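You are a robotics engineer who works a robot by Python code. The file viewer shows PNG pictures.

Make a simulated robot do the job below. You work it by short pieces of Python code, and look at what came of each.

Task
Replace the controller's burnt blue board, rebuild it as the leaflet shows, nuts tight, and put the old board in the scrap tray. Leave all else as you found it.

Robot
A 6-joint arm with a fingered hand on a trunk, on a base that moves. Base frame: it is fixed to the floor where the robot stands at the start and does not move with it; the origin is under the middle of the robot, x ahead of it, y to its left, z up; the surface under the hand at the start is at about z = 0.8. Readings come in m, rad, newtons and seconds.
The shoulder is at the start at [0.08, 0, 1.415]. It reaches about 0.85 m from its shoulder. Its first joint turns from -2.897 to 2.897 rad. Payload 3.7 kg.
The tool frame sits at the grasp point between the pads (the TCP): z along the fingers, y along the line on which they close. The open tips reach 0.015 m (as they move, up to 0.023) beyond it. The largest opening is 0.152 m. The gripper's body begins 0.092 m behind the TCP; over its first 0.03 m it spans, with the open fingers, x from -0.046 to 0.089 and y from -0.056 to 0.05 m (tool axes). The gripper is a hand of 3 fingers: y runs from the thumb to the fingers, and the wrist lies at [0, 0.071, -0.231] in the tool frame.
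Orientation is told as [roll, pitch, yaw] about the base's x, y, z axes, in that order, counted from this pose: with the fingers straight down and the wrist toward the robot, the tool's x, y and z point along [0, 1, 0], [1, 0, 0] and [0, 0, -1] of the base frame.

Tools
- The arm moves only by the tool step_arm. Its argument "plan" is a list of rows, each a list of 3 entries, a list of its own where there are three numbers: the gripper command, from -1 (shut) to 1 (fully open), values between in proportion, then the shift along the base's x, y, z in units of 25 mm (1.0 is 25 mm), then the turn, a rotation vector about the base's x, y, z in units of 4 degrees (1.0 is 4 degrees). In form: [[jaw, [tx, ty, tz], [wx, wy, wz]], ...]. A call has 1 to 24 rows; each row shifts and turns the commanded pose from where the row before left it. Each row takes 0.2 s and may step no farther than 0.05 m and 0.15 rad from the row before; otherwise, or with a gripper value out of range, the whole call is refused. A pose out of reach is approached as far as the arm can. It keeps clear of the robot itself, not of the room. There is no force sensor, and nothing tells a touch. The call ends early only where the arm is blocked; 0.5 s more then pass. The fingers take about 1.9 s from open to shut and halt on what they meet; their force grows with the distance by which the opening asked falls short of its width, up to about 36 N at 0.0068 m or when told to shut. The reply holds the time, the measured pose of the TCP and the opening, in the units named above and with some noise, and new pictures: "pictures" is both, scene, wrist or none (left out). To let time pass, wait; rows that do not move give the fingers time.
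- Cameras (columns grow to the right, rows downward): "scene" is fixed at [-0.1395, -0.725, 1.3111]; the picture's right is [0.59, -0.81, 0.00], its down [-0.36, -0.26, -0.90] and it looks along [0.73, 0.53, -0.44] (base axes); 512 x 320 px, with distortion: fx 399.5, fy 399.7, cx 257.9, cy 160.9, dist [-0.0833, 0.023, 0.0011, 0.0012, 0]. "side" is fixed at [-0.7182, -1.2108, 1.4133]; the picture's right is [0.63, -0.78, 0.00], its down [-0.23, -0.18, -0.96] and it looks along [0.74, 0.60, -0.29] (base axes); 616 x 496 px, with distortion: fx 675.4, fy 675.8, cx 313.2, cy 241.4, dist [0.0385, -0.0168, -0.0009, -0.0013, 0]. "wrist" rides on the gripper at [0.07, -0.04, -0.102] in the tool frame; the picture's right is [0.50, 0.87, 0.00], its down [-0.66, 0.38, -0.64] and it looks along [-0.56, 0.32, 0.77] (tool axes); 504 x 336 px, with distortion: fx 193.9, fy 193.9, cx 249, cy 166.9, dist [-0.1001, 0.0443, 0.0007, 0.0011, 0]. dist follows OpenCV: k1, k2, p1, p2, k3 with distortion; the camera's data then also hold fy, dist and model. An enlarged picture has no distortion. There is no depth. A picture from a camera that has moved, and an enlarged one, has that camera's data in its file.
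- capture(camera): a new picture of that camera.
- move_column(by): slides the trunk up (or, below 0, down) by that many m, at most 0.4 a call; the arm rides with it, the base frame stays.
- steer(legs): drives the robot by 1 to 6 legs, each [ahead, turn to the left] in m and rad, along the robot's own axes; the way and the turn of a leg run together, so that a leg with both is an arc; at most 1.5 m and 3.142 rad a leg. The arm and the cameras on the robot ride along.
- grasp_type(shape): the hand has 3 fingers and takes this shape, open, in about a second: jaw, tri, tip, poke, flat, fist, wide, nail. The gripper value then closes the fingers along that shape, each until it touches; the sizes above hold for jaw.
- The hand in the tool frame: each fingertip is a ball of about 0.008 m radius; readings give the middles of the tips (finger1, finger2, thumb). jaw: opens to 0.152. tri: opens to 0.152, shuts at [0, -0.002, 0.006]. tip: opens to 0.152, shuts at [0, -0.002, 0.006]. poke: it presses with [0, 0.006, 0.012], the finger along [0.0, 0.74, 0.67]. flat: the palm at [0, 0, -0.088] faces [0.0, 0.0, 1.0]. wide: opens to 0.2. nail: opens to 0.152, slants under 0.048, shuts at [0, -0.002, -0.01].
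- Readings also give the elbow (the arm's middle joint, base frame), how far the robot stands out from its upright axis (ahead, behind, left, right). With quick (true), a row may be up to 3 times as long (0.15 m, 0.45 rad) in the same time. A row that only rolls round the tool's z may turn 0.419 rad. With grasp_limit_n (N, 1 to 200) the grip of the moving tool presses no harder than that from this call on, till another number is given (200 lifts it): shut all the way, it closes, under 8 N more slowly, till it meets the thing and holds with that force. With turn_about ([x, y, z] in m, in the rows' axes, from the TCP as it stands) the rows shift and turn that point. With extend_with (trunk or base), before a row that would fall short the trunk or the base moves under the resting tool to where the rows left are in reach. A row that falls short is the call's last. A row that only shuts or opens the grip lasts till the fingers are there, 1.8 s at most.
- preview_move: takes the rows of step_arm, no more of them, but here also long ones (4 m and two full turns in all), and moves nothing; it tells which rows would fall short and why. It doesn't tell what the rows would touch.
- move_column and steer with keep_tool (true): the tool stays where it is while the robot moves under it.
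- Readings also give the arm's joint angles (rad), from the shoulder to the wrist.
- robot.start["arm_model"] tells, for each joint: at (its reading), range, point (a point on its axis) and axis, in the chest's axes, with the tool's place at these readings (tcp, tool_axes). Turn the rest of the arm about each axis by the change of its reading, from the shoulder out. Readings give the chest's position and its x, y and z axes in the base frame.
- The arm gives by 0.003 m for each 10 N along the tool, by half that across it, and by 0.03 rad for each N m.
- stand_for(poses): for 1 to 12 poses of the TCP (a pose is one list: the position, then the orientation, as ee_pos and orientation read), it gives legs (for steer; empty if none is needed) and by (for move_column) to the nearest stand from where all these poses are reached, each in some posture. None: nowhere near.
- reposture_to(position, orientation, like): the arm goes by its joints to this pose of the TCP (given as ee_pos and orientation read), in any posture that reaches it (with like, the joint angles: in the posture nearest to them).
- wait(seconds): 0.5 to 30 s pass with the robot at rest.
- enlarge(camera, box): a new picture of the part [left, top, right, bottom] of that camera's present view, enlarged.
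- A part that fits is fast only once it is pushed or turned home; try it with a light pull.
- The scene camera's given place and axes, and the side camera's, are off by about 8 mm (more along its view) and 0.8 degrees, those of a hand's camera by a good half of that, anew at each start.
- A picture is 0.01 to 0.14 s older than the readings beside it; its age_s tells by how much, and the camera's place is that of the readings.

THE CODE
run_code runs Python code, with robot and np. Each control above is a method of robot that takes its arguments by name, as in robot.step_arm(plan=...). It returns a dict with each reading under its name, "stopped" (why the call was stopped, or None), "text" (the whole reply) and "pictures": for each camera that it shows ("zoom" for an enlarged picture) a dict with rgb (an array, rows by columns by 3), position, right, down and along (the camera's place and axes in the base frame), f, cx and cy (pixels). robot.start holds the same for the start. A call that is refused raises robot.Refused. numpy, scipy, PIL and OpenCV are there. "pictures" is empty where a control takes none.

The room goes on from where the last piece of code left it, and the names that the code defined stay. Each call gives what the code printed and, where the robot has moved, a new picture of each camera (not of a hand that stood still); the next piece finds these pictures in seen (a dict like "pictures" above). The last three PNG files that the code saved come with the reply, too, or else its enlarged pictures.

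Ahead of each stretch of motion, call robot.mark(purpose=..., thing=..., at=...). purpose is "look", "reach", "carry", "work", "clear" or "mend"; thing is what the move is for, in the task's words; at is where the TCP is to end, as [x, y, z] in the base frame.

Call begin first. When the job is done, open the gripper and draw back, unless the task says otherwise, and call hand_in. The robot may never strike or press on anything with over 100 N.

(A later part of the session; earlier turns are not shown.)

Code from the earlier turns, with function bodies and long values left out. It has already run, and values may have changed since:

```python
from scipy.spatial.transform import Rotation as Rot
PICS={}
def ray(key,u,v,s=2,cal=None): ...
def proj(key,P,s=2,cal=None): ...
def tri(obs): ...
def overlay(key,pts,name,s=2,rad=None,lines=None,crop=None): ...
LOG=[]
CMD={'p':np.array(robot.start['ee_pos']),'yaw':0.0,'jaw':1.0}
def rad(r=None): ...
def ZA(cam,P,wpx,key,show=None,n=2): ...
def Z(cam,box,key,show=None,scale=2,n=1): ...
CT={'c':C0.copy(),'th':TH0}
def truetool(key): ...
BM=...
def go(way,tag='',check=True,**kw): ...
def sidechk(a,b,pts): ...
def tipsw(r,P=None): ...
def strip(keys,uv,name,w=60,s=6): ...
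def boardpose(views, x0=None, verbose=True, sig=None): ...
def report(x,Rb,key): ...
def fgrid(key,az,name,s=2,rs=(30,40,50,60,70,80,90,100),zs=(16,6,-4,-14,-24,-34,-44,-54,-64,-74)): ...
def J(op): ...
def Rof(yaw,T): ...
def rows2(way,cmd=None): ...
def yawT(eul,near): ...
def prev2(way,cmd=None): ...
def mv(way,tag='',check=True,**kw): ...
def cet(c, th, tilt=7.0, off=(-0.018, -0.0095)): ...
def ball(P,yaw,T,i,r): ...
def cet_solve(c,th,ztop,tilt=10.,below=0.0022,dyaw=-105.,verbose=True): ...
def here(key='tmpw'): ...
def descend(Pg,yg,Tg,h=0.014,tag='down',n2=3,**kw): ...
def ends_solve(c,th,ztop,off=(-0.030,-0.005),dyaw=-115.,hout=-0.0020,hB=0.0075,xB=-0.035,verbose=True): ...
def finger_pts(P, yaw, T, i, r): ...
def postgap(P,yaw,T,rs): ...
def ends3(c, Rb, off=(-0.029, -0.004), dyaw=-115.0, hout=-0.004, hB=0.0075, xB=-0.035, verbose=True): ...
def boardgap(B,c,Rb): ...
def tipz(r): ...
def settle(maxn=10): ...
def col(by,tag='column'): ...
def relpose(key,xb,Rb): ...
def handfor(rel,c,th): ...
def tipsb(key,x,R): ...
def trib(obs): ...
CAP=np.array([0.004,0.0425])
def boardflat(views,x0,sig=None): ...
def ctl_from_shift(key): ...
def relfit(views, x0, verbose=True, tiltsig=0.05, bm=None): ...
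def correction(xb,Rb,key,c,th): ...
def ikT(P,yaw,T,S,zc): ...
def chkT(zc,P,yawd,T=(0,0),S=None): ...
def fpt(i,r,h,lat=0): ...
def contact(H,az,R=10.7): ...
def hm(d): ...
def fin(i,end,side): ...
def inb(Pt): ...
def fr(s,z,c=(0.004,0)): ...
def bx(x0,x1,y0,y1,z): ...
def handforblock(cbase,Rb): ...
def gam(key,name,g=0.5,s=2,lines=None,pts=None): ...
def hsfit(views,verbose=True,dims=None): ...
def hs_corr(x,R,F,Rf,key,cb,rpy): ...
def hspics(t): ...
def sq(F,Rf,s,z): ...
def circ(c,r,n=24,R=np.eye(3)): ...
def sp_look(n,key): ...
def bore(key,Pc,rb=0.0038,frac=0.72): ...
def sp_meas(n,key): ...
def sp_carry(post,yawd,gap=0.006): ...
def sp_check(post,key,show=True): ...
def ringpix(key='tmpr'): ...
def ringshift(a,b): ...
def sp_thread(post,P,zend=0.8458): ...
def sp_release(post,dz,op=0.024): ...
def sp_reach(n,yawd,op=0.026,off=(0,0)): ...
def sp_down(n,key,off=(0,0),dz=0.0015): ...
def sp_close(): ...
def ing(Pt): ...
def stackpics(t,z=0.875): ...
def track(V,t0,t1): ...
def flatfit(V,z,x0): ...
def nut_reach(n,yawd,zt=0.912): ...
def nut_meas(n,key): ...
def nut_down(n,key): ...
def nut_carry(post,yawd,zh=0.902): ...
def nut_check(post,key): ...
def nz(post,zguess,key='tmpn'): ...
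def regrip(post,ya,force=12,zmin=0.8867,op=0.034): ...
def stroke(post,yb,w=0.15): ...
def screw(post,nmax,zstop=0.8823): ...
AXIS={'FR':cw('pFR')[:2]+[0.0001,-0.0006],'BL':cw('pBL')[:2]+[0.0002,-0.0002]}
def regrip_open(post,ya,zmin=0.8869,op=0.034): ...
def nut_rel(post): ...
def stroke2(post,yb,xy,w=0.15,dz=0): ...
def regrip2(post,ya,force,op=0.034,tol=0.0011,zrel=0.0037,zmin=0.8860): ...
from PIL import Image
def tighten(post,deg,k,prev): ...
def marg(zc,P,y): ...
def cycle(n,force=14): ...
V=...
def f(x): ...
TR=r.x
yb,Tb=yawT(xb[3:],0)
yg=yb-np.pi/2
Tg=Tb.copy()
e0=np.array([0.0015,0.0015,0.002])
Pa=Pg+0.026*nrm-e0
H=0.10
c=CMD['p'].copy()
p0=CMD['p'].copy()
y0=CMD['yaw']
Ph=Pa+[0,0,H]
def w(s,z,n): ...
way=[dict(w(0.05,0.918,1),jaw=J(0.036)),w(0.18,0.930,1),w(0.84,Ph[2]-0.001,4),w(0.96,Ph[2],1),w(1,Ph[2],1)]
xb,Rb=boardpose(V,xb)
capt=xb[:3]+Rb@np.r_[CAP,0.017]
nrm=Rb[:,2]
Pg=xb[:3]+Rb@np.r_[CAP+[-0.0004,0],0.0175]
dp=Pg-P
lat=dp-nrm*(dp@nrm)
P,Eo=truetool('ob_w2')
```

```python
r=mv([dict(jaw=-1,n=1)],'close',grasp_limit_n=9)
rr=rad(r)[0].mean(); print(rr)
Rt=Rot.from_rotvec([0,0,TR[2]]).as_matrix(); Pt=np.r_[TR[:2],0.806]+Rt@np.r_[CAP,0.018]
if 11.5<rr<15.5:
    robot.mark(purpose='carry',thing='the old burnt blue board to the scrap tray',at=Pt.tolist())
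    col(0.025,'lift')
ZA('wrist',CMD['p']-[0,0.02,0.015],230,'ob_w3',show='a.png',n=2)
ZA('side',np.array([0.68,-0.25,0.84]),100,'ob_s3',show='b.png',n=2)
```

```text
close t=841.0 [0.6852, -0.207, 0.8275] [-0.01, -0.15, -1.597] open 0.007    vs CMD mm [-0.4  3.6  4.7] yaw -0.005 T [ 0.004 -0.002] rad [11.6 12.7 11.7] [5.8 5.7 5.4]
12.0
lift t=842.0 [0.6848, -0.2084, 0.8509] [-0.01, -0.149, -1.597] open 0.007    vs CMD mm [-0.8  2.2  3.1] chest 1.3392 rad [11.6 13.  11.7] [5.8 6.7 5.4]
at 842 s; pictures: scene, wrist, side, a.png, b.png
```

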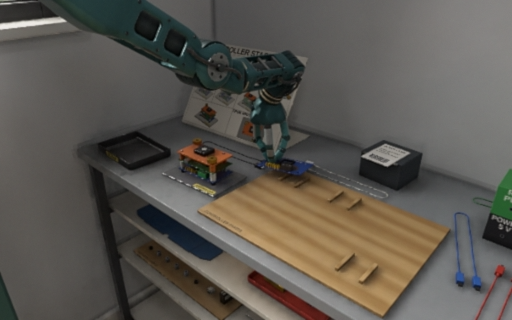

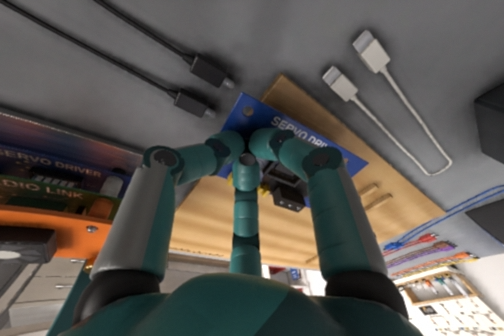

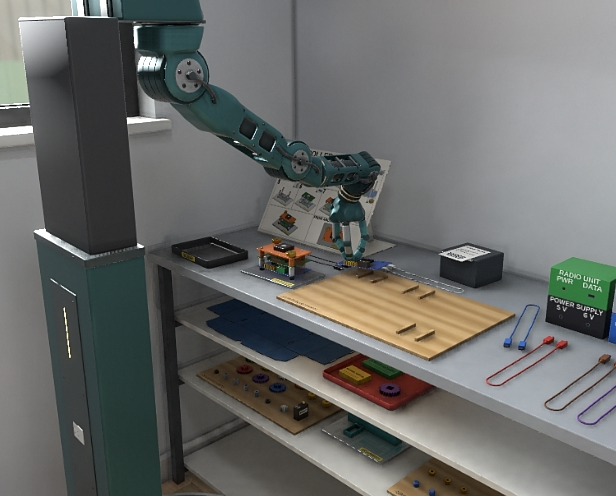

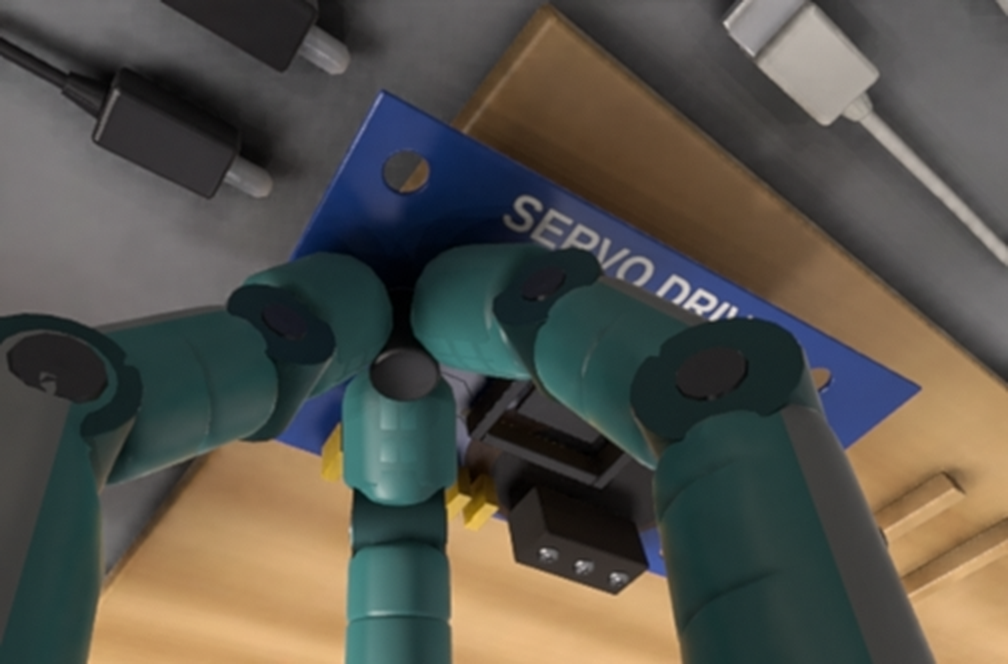

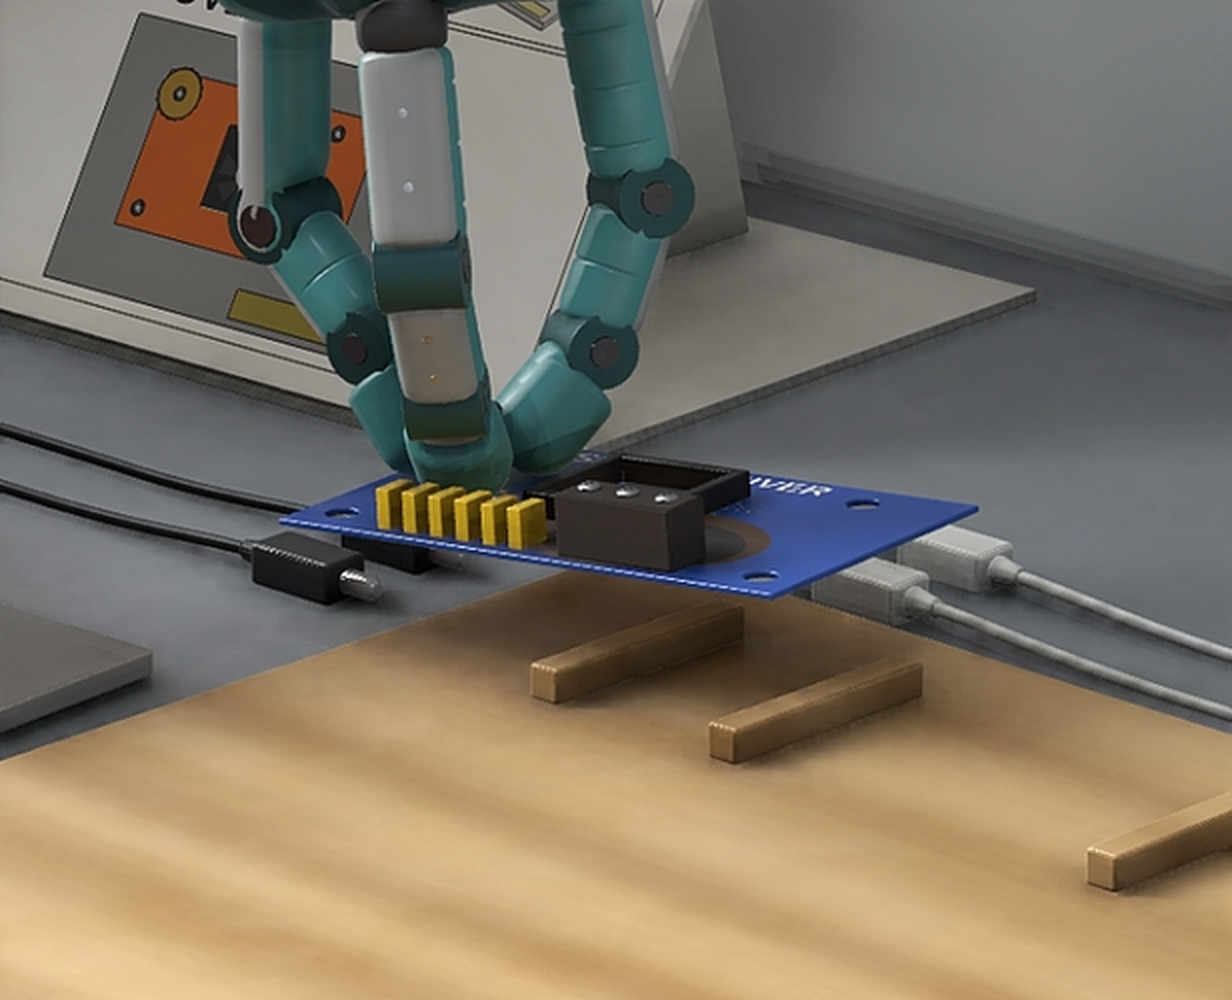

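```python
V2={'ob_w3':{'cBL':(384,91),'cBR':(921,388),'hBL':(406,171)},'ob_s3':{'cFL':(279,519),'cFR':(775,595),'cBR':(979,504),'hFL':(341,512),'hFR':(760,576),'hBR':(863,503)}}
xh,Rh=boardpose(V2,xb+[0,0,0.02,0,0,0])
P,Eo=truetool('ob_w3'); Rw=Rot.from_euler('xyz',Eo)
rel=Rw.inv()*Rot.from_matrix(Rh); off=Rw.inv().apply(xh[:3]-P); print('board in hand',off.round(4))
# hand pose for board level and square to the tray
Rd=Rot.from_rotvec([0,0,TR[2]]); Rn=Rd*rel.inv(); yn,Tn=yawT(Rn.as_euler('xyz'),CMD['yaw']); print(np.degrees(yn),Tn)
Pn=np.r_[TR[:2],0.806]-Rn.apply(off); print('TCP at tray',Pn)
for zc in (1.28,1.30,1.32,1.34): print(zc,chkT(zc,Pn,np.degrees(yn),Tn),chkT(zc+0.08,Pn+[0,0,0.11],np.degrees(yn),Tn),chkT(zc+0.08,[0.66,-0.03,0.93],-96,Tn))
```

```text
centre [ 0.6809 -0.2519  0.838 ] rpy deg [-5.08  0.27 -1.24] rms 1.1 sd [0.16 0.14 0.13 0.15 0.26 0.1 ]
board in hand [ 0.042  -0.0024 -0.0199]
-100.26680004002371 [-0.0574  0.0178]
TCP at tray [0.5554 0.2386 0.8234]
1.28 ok(m0.58 el0.92 err0.0) ok(m0.53 el1.02 err0.0) ok(m0.35 el1.14 err0.0)
1.3 ok(m0.61 el0.84 err0.0) ok(m0.56 el0.96 err0.0) ok(m0.41 el1.08 err0.0)
1.32 ok(m0.66 el0.73 err0.0) ok(m0.60 el0.88 err0.0) ok(m0.47 el1.01 err0.0)
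1.34 ok(m0.55 el0.58 err0.0) ok(m0.63 el0.79 err0.0) ok(m0.53 el0.93 err0.0)
at 842 s; pictures: none, as the robot has not moved
```

```python
from scipy.interpolate import CubicSpline
eo=np.array([0.0,0.002,0.003]); p0=CMD['p'].copy(); y0=CMD['yaw']; T0=CMD['T'].copy()
pts=np.array([p0,[0.683,-0.198,0.880],[0.676,-0.160,0.915],[0.660,-0.07,0.932],[0.630,0.05,0.932],[0.590,0.160,0.917],[0.564,0.220,0.888],Pn+[0,0,0.030]-eo])
sl=np.r_[0,np.cumsum(np.linalg.norm(np.diff(pts,axis=0),axis=1))]; cs=CubicSpline(sl,pts,bc_type='natural'); print(sl[-1])
n=22; v=np.minimum(1,np.minimum((np.arange(n)+0.7)/4.5,(n-np.arange(n)-0.3)/5)); ss=np.cumsum(v)/v.sum()
way=[dict(p=cs(s_*sl[-1]),yaw=y0+s_*(yn-y0),T=T0+min(1,s_*1.3)*(Tn-T0),n=1) for s_ in ss]
print(np.round([w_['p'] for w_ in way],3).tolist()); prev2(way)
mv(way,'to tray')
ZA('wrist',CMD['p']-[0,0.02,0.02],300,'ob_w4',show='a.png',n=2)
Z('side',[160,205,260,285],'ob_s4',show='b.png',n=2); Z('scene',[85,110,185,180],'ob_sc4',show='c.png',n=2)
```

```text
0.5349942763728449
[[0.685, -0.209, 0.852], [0.685, -0.206, 0.863], [0.683, -0.198, 0.88], [0.68, -0.183, 0.899], [0.676, -0.158, 0.916], [0.671, -0.129, 0.926], [0.666, -0.1, 0.93], [0.66, -0.069, 0.932], [0.654, -0.039, 0.933], [0.647, -0.01, 0.933], [0.639, 0.02, 0.933], [0.631, 0.048, 0.932], [0.621, 0.077, 0.93], [0.612, 0.104, 0.927], [0.601, 0.133, 0.923], [0.589, 0.161, 0.917], [0.577, 0.19, 0.908], [0.567, 0.213, 0.895], [0.561, 0.226, 0.879], [0.558, 0.232, 0.865], [0.556, 0.235, 0.855], [0.555, 0.237, 0.85]]
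22 every row is in reach
fingertips at the last pose, as now bent (base frame): [[0.563, 0.231, 0.849], [0.542, 0.235, 0.848], [0.556, 0.25, 0.848]]
to tray t=846.9 [0.5532, 0.2411, 0.8536] [-0.007, -0.058, -1.749] open 0.0068    vs CMD mm [-2.2  4.5  3.2] yaw 0.001 T [ 0.002 -0.001] rad [11.6 13.  11.7] [5.8 6.7 5.4]
at 847 s; pictures: scene, wrist, side, a.png, b.png, c.png
```

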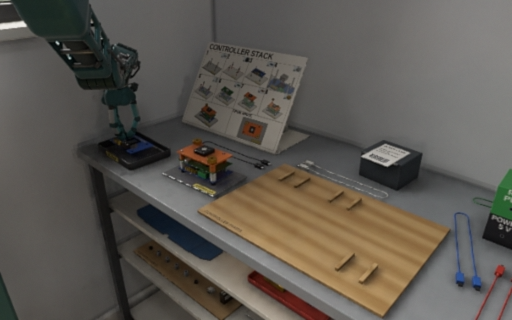

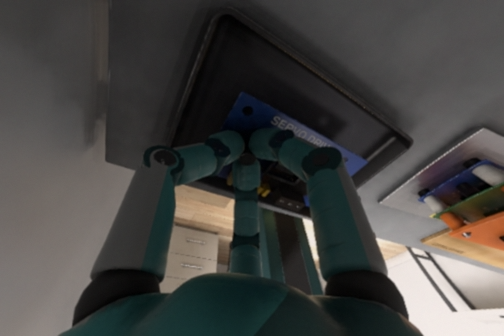

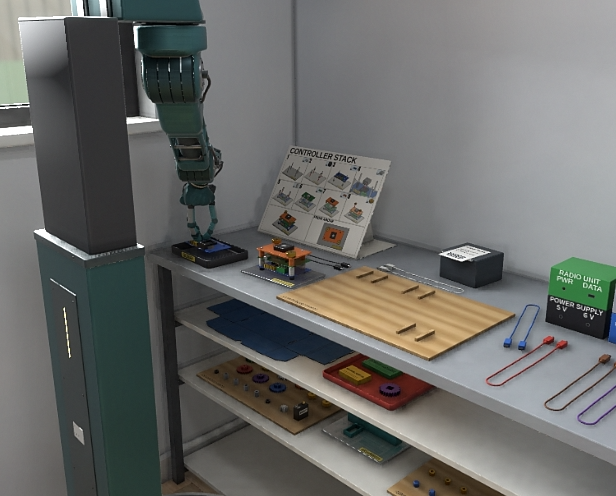

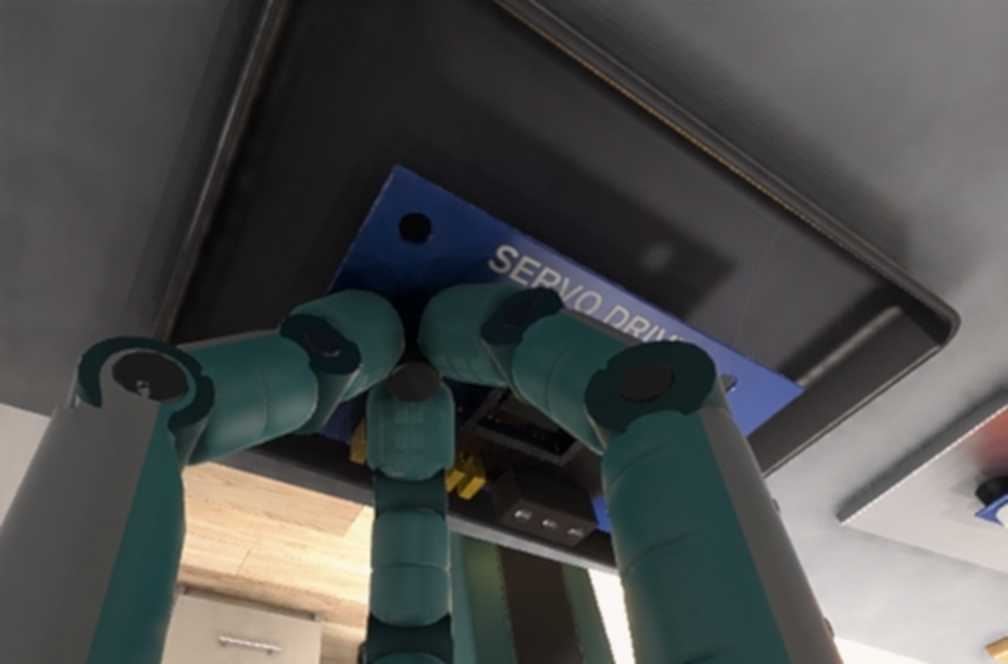

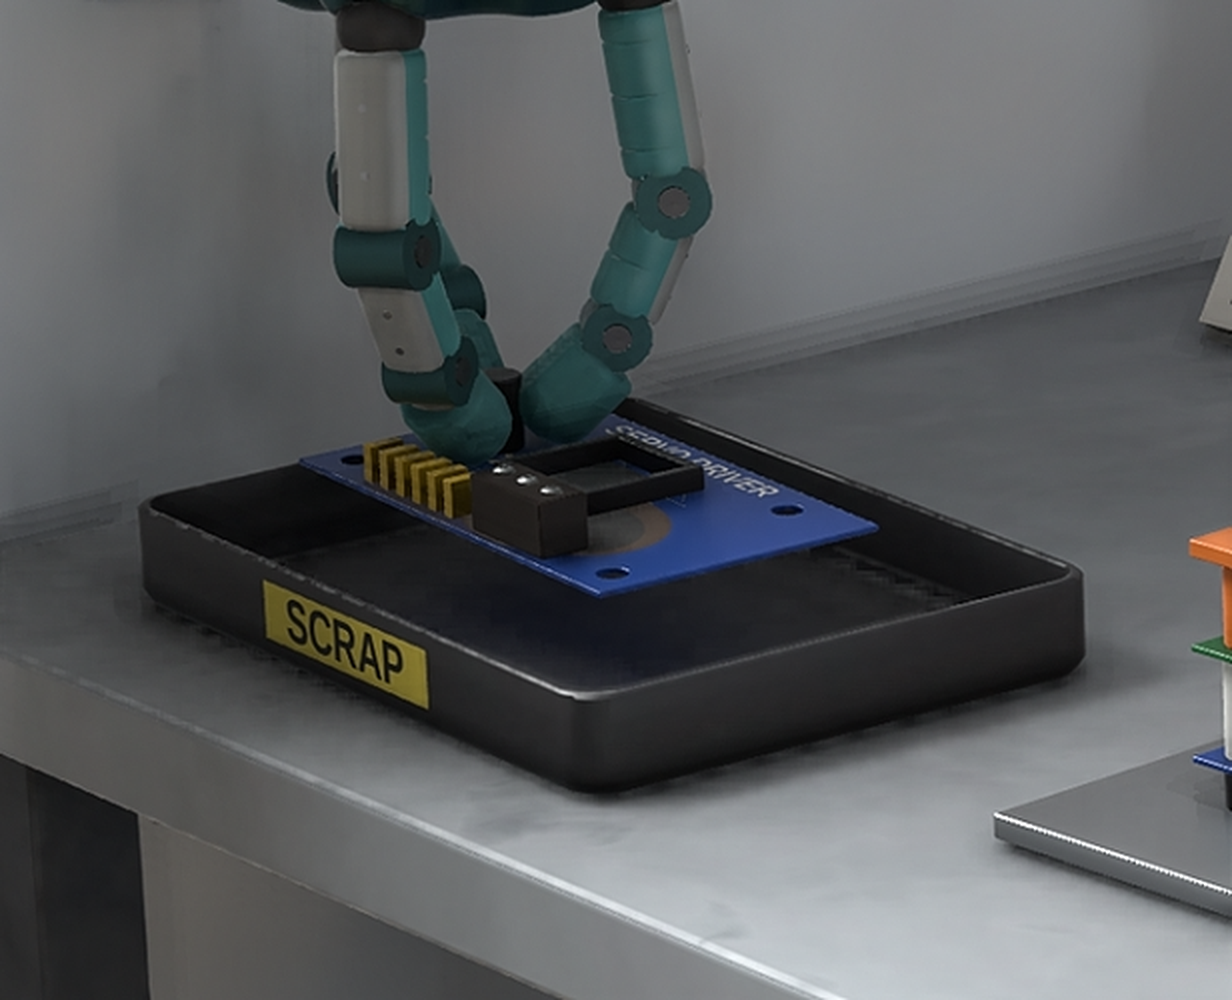

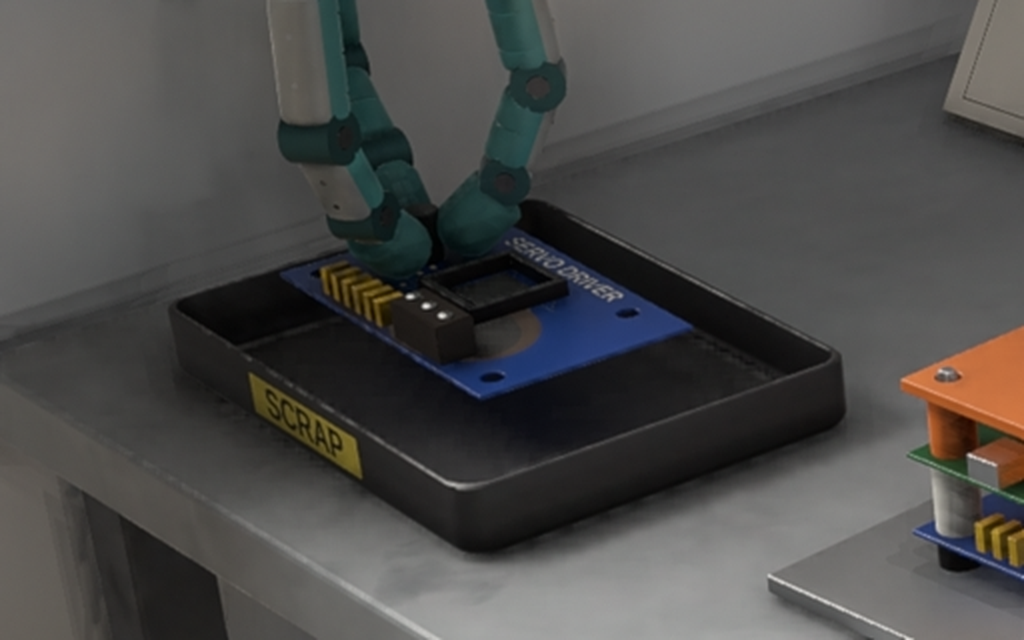

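```python
V3={'ob_w4':{'cBL':(396,164),'cBR':(804,391),'hBL':(415,228)},'ob_s4':{'cFL':(298,461),'cFR':(599,593),'cBR':(879,525),'hFR':(612,573),'hBR':(787,510)},'ob_sc4':{'cFL':(279,273),'cFR':(481,396),'cBR':(693,327),'hFR':(492,377),'hBR':(627,314)}}
x4,R4=boardpose(V3,np.r_[TR[:2],0.835,0,0,TR[2]])
print([round((x4[:3]+R4@np.array(BM[n]))[2],4) for n in ('cFL','cFR','cBL','cBR')], (x4[:2]-TR[:2]).round(4))
def plane_hit(k,a,b,k2,uv):
    o,d1=ray(k,*a,2); _,d2=ray(k,*b,2); n_=np.cross(d1,d2); o2,d=ray(k2,*uv,2); return o2+d*((o-o2)@n_)/(d@n_)
print(plane_hit('tray_side',(638,365),(980,512),'ob_w4',(897,305)))
print(plane_hit('tray_side',(260,458),(620,372),'tray_wrist',(150,322)), plane_hit('tray_scene',(190,296),(530,184),'tray_wrist',(150,322)))
print(tri([('tray_side',638,365,2),('tray_scene',549,179,2)]))
```

```text
centre [0.5437 0.1996 0.8365] rpy deg [ 0.76 -0.04 -9.83] rms 1.2 sd [0.17 0.18 0.15 0.16 0.25 0.11]
[np.float64(0.8374), np.float64(0.8356), np.float64(0.8374), np.float64(0.8357)] [-0.0015  0.003 ]
[0.59   0.0942 0.8073]
[0.5587 0.282  0.8077] [0.5598 0.2789 0.8095]
(array([0.6244, 0.2703, 0.809 ]), [np.float64(0.25), np.float64(0.25)])
at 847 s; pictures: none, as the robot has not moved
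```

```python
col(-0.0295,'set down')
Z('side',[160,205,260,285],'ob_s5',show='b.png',n=2); Z('scene',[85,110,185,180],'ob_sc5',n=2)
ZA('wrist',CMD['p']-[0,0.02,0.02],300,'ob_w5',n=2)
for k,nm in (('ob_sc5','c.png'),('ob_w5','a.png')):
    im=PICS[k]['rgb'].astype(float); im=(255*(im/255)**0.6).astype(np.uint8); Image.fromarray(im).resize((im.shape[1]*2,im.shape[0]*2),Image.LANCZOS).save(nm)
```

```text
set down t=847.9 [0.5539, 0.2394, 0.8257] [-0.007, -0.058, -1.761] open 0.007    vs CMD mm [-1.5  2.8  4.8] chest 1.315 rad [11.6 13.  11.7] [5.8 6.7 5.4]
at 848 s; pictures: scene, wrist, side, b.png, c.png, a.png
```

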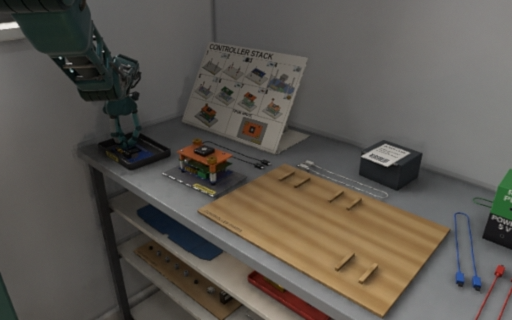

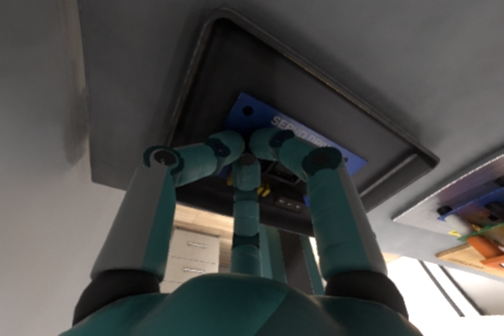

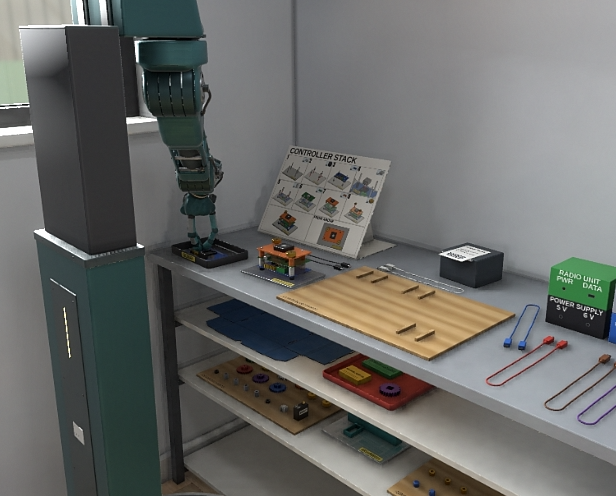

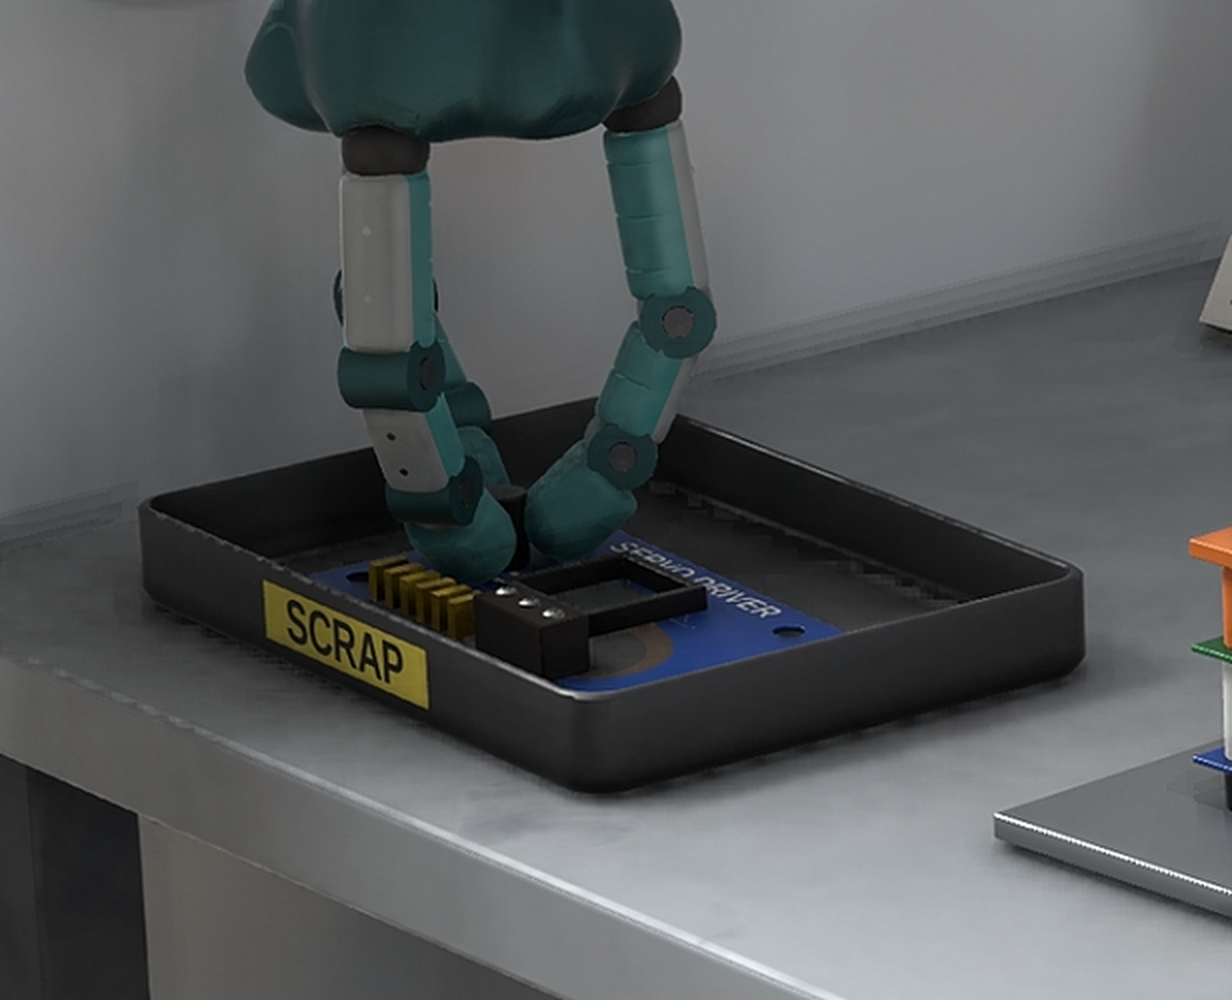

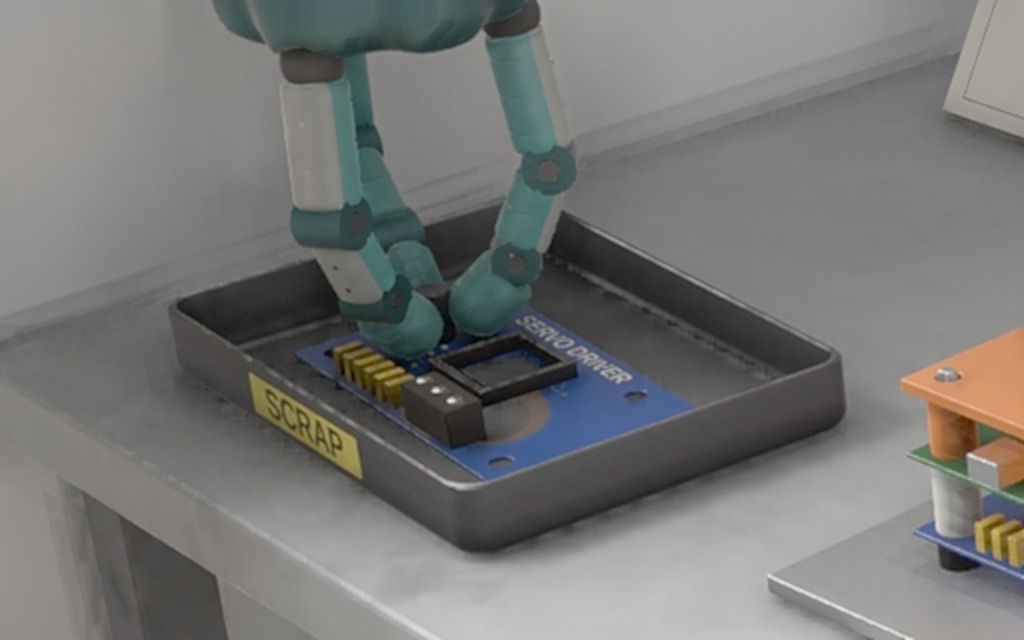

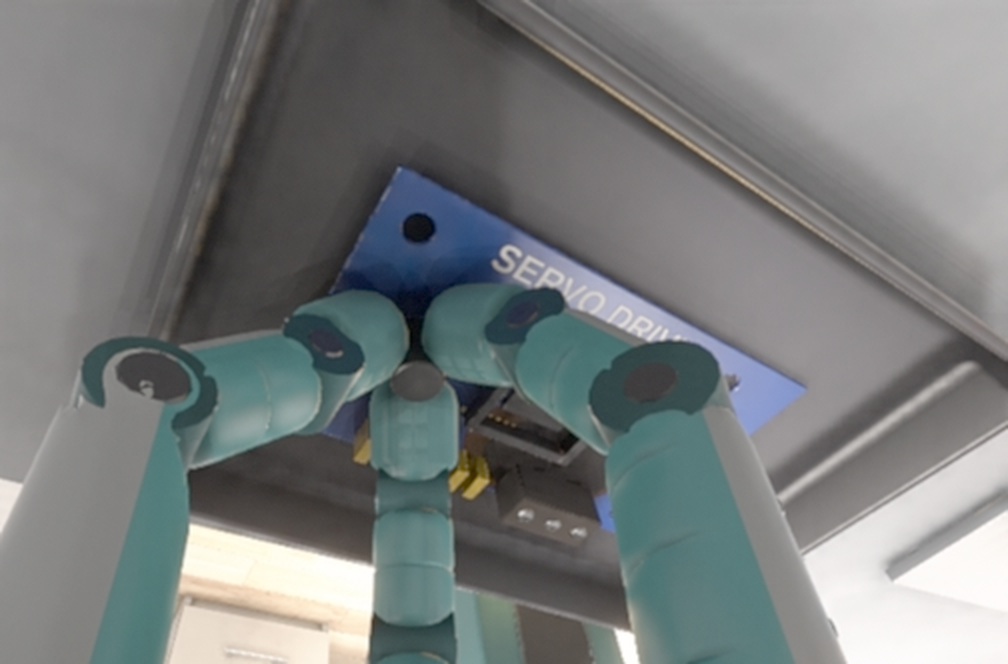

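```python
c=CMD['p'].copy(); end=np.array([0.50,0.17,0.975])
robot.mark(purpose='clear',thing='the old board in the scrap tray',at=end.tolist())
way=[dict(jaw=J(0.026),n=3),dict(z=c[2]+0.008,n=1),dict(z=c[2]+0.028,n=1),dict(p=c+[-0.004,-0.005,0.058],n=1),
     dict(p=c+[-0.014,-0.018,0.090],jaw=0,T=[-0.04,0.012],n=1),dict(p=c+[-0.030,-0.038,0.120],jaw=0.6,T=[-0.02,0.006],n=1),dict(p=c+[-0.046,-0.056,0.142],jaw=1,T=[-0.005,0.0],n=1),dict(p=end,T=[0,0],jaw=1,n=1),dict(jaw=1,n=1)]
prev2(way); mv(way,'clear')
Z('side',[165,215,345,310],'fin1',show='a.png',n=3); Z('scene',[160,128,255,200],'fin2',show='b.png',n=3); Z('scene',[90,122,180,178],'fin3',show='c.png',n=3)
```

```text
11 every row is in reach
fingertips at the last pose, as now bent (base frame): [[0.507, 0.166, 0.972], [0.486, 0.169, 0.971], [0.5, 0.184, 0.972]]
clear t=851.4 [0.4962, 0.1722, 0.9771] [-0.002, -0.002, -1.758] open 0.1183    vs CMD mm [-3.8  2.2  2.1] yaw -0.008 T [-0.002  0.002] rad [70.5 70.5 70.6] [6.7 6.6 6.4]
at 852 s; pictures: scene, wrist, side, a.png, b.png, c.png
```

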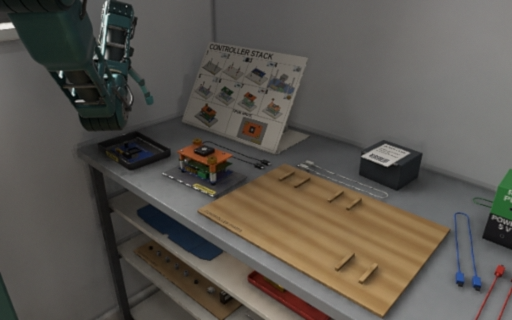

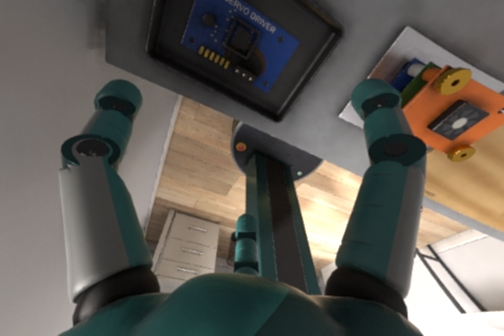

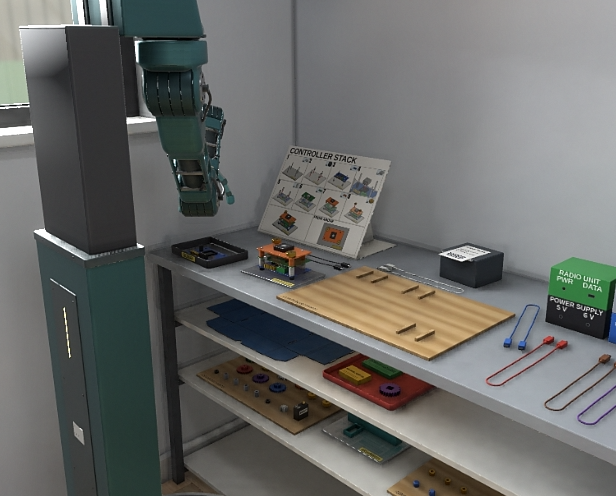

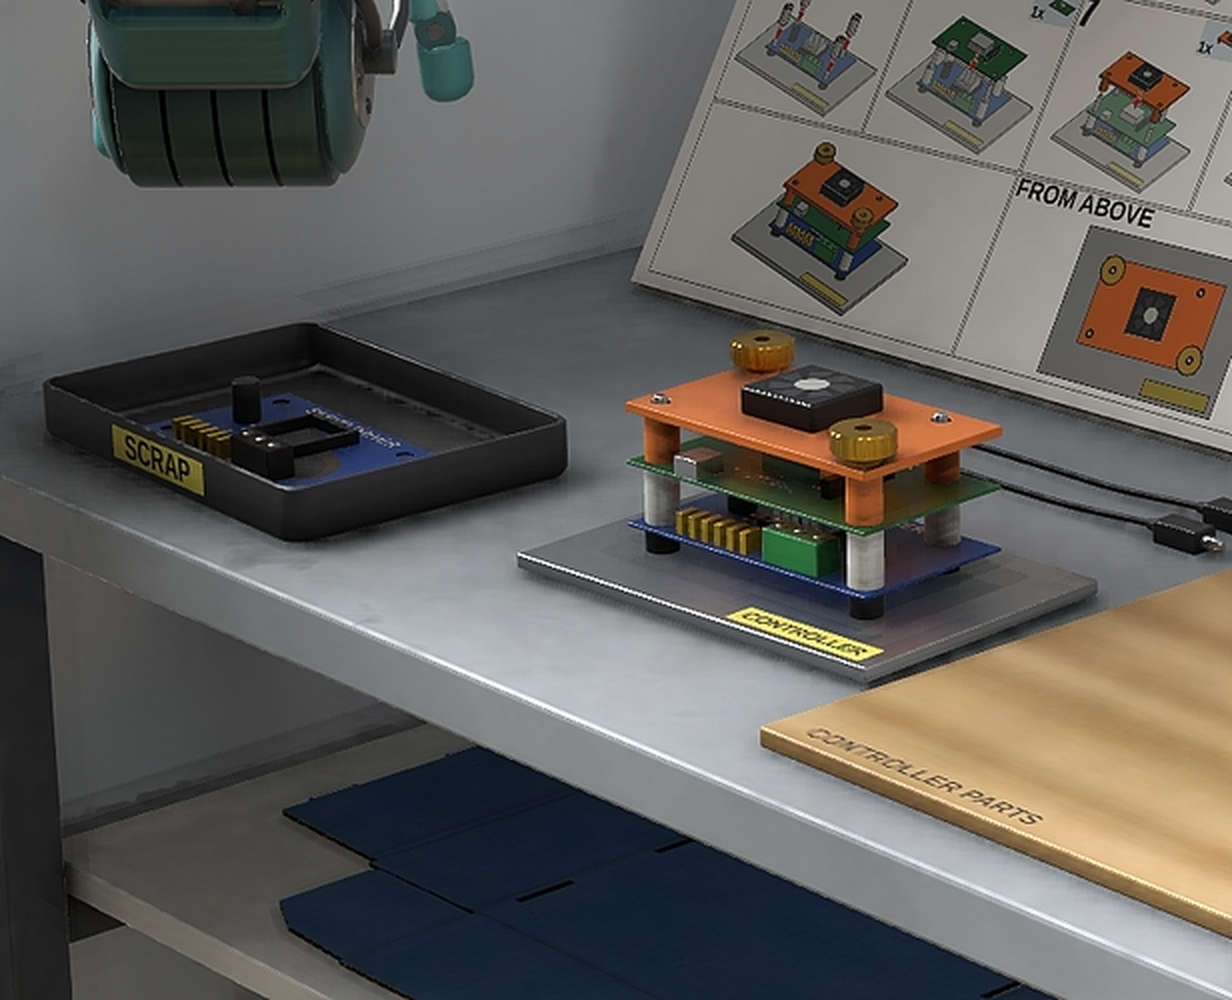

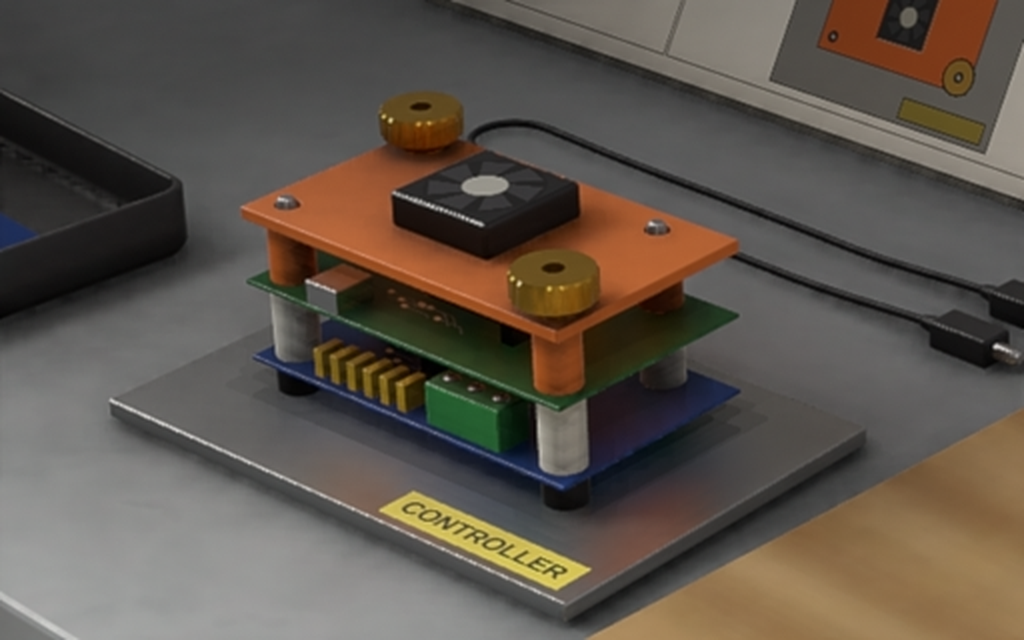

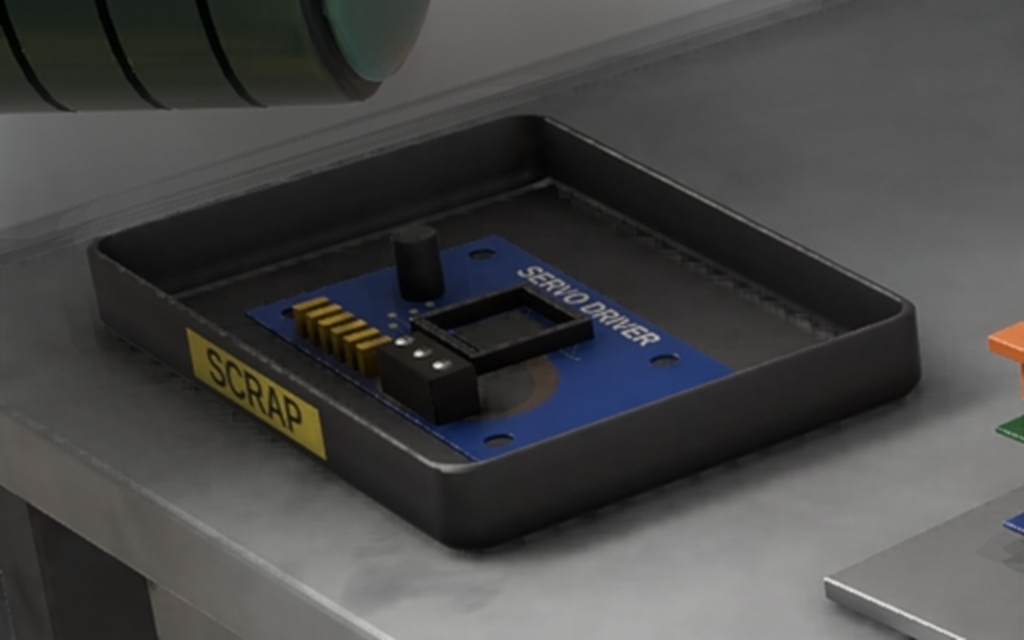

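```python
print(nz('FR',0.8816),nz('BL',0.8816))
ZA('side',np.r_[CT['c'],0.842],50,'fin4',n=3); im=PICS['fin4']['rgb'].astype(float); im=(255*(im/255)**0.65).astype(np.uint8); Image.fromarray(im).resize((im.shape[1]*2,im.shape[0]*2),Image.LANCZOS).save('c.png')
st=robot.start['pictures']
for cam,nm in (('scene','a.png'),('side','b.png')):
    now=robot.capture(camera=cam)['pictures'][cam]['rgb']
    a=np.concatenate([st[cam]['rgb'],now],0 if cam=='scene' else 1).astype(np.uint8)
    sc=2 if cam=='scene' else 1.4
    Image.fromarray(a).resize((int(a.shape[1]*sc),int(a.shape[0]*sc)),Image.LANCZOS).save(nm)
```

```text
(np.float64(0.8817304950537685), np.float64(-9.226084661549052e-05)) (np.float64(0.8818723704177832), np.float64(0.00017835670935346167))
at 852 s; pictures: c.png, a.png, b.png
```

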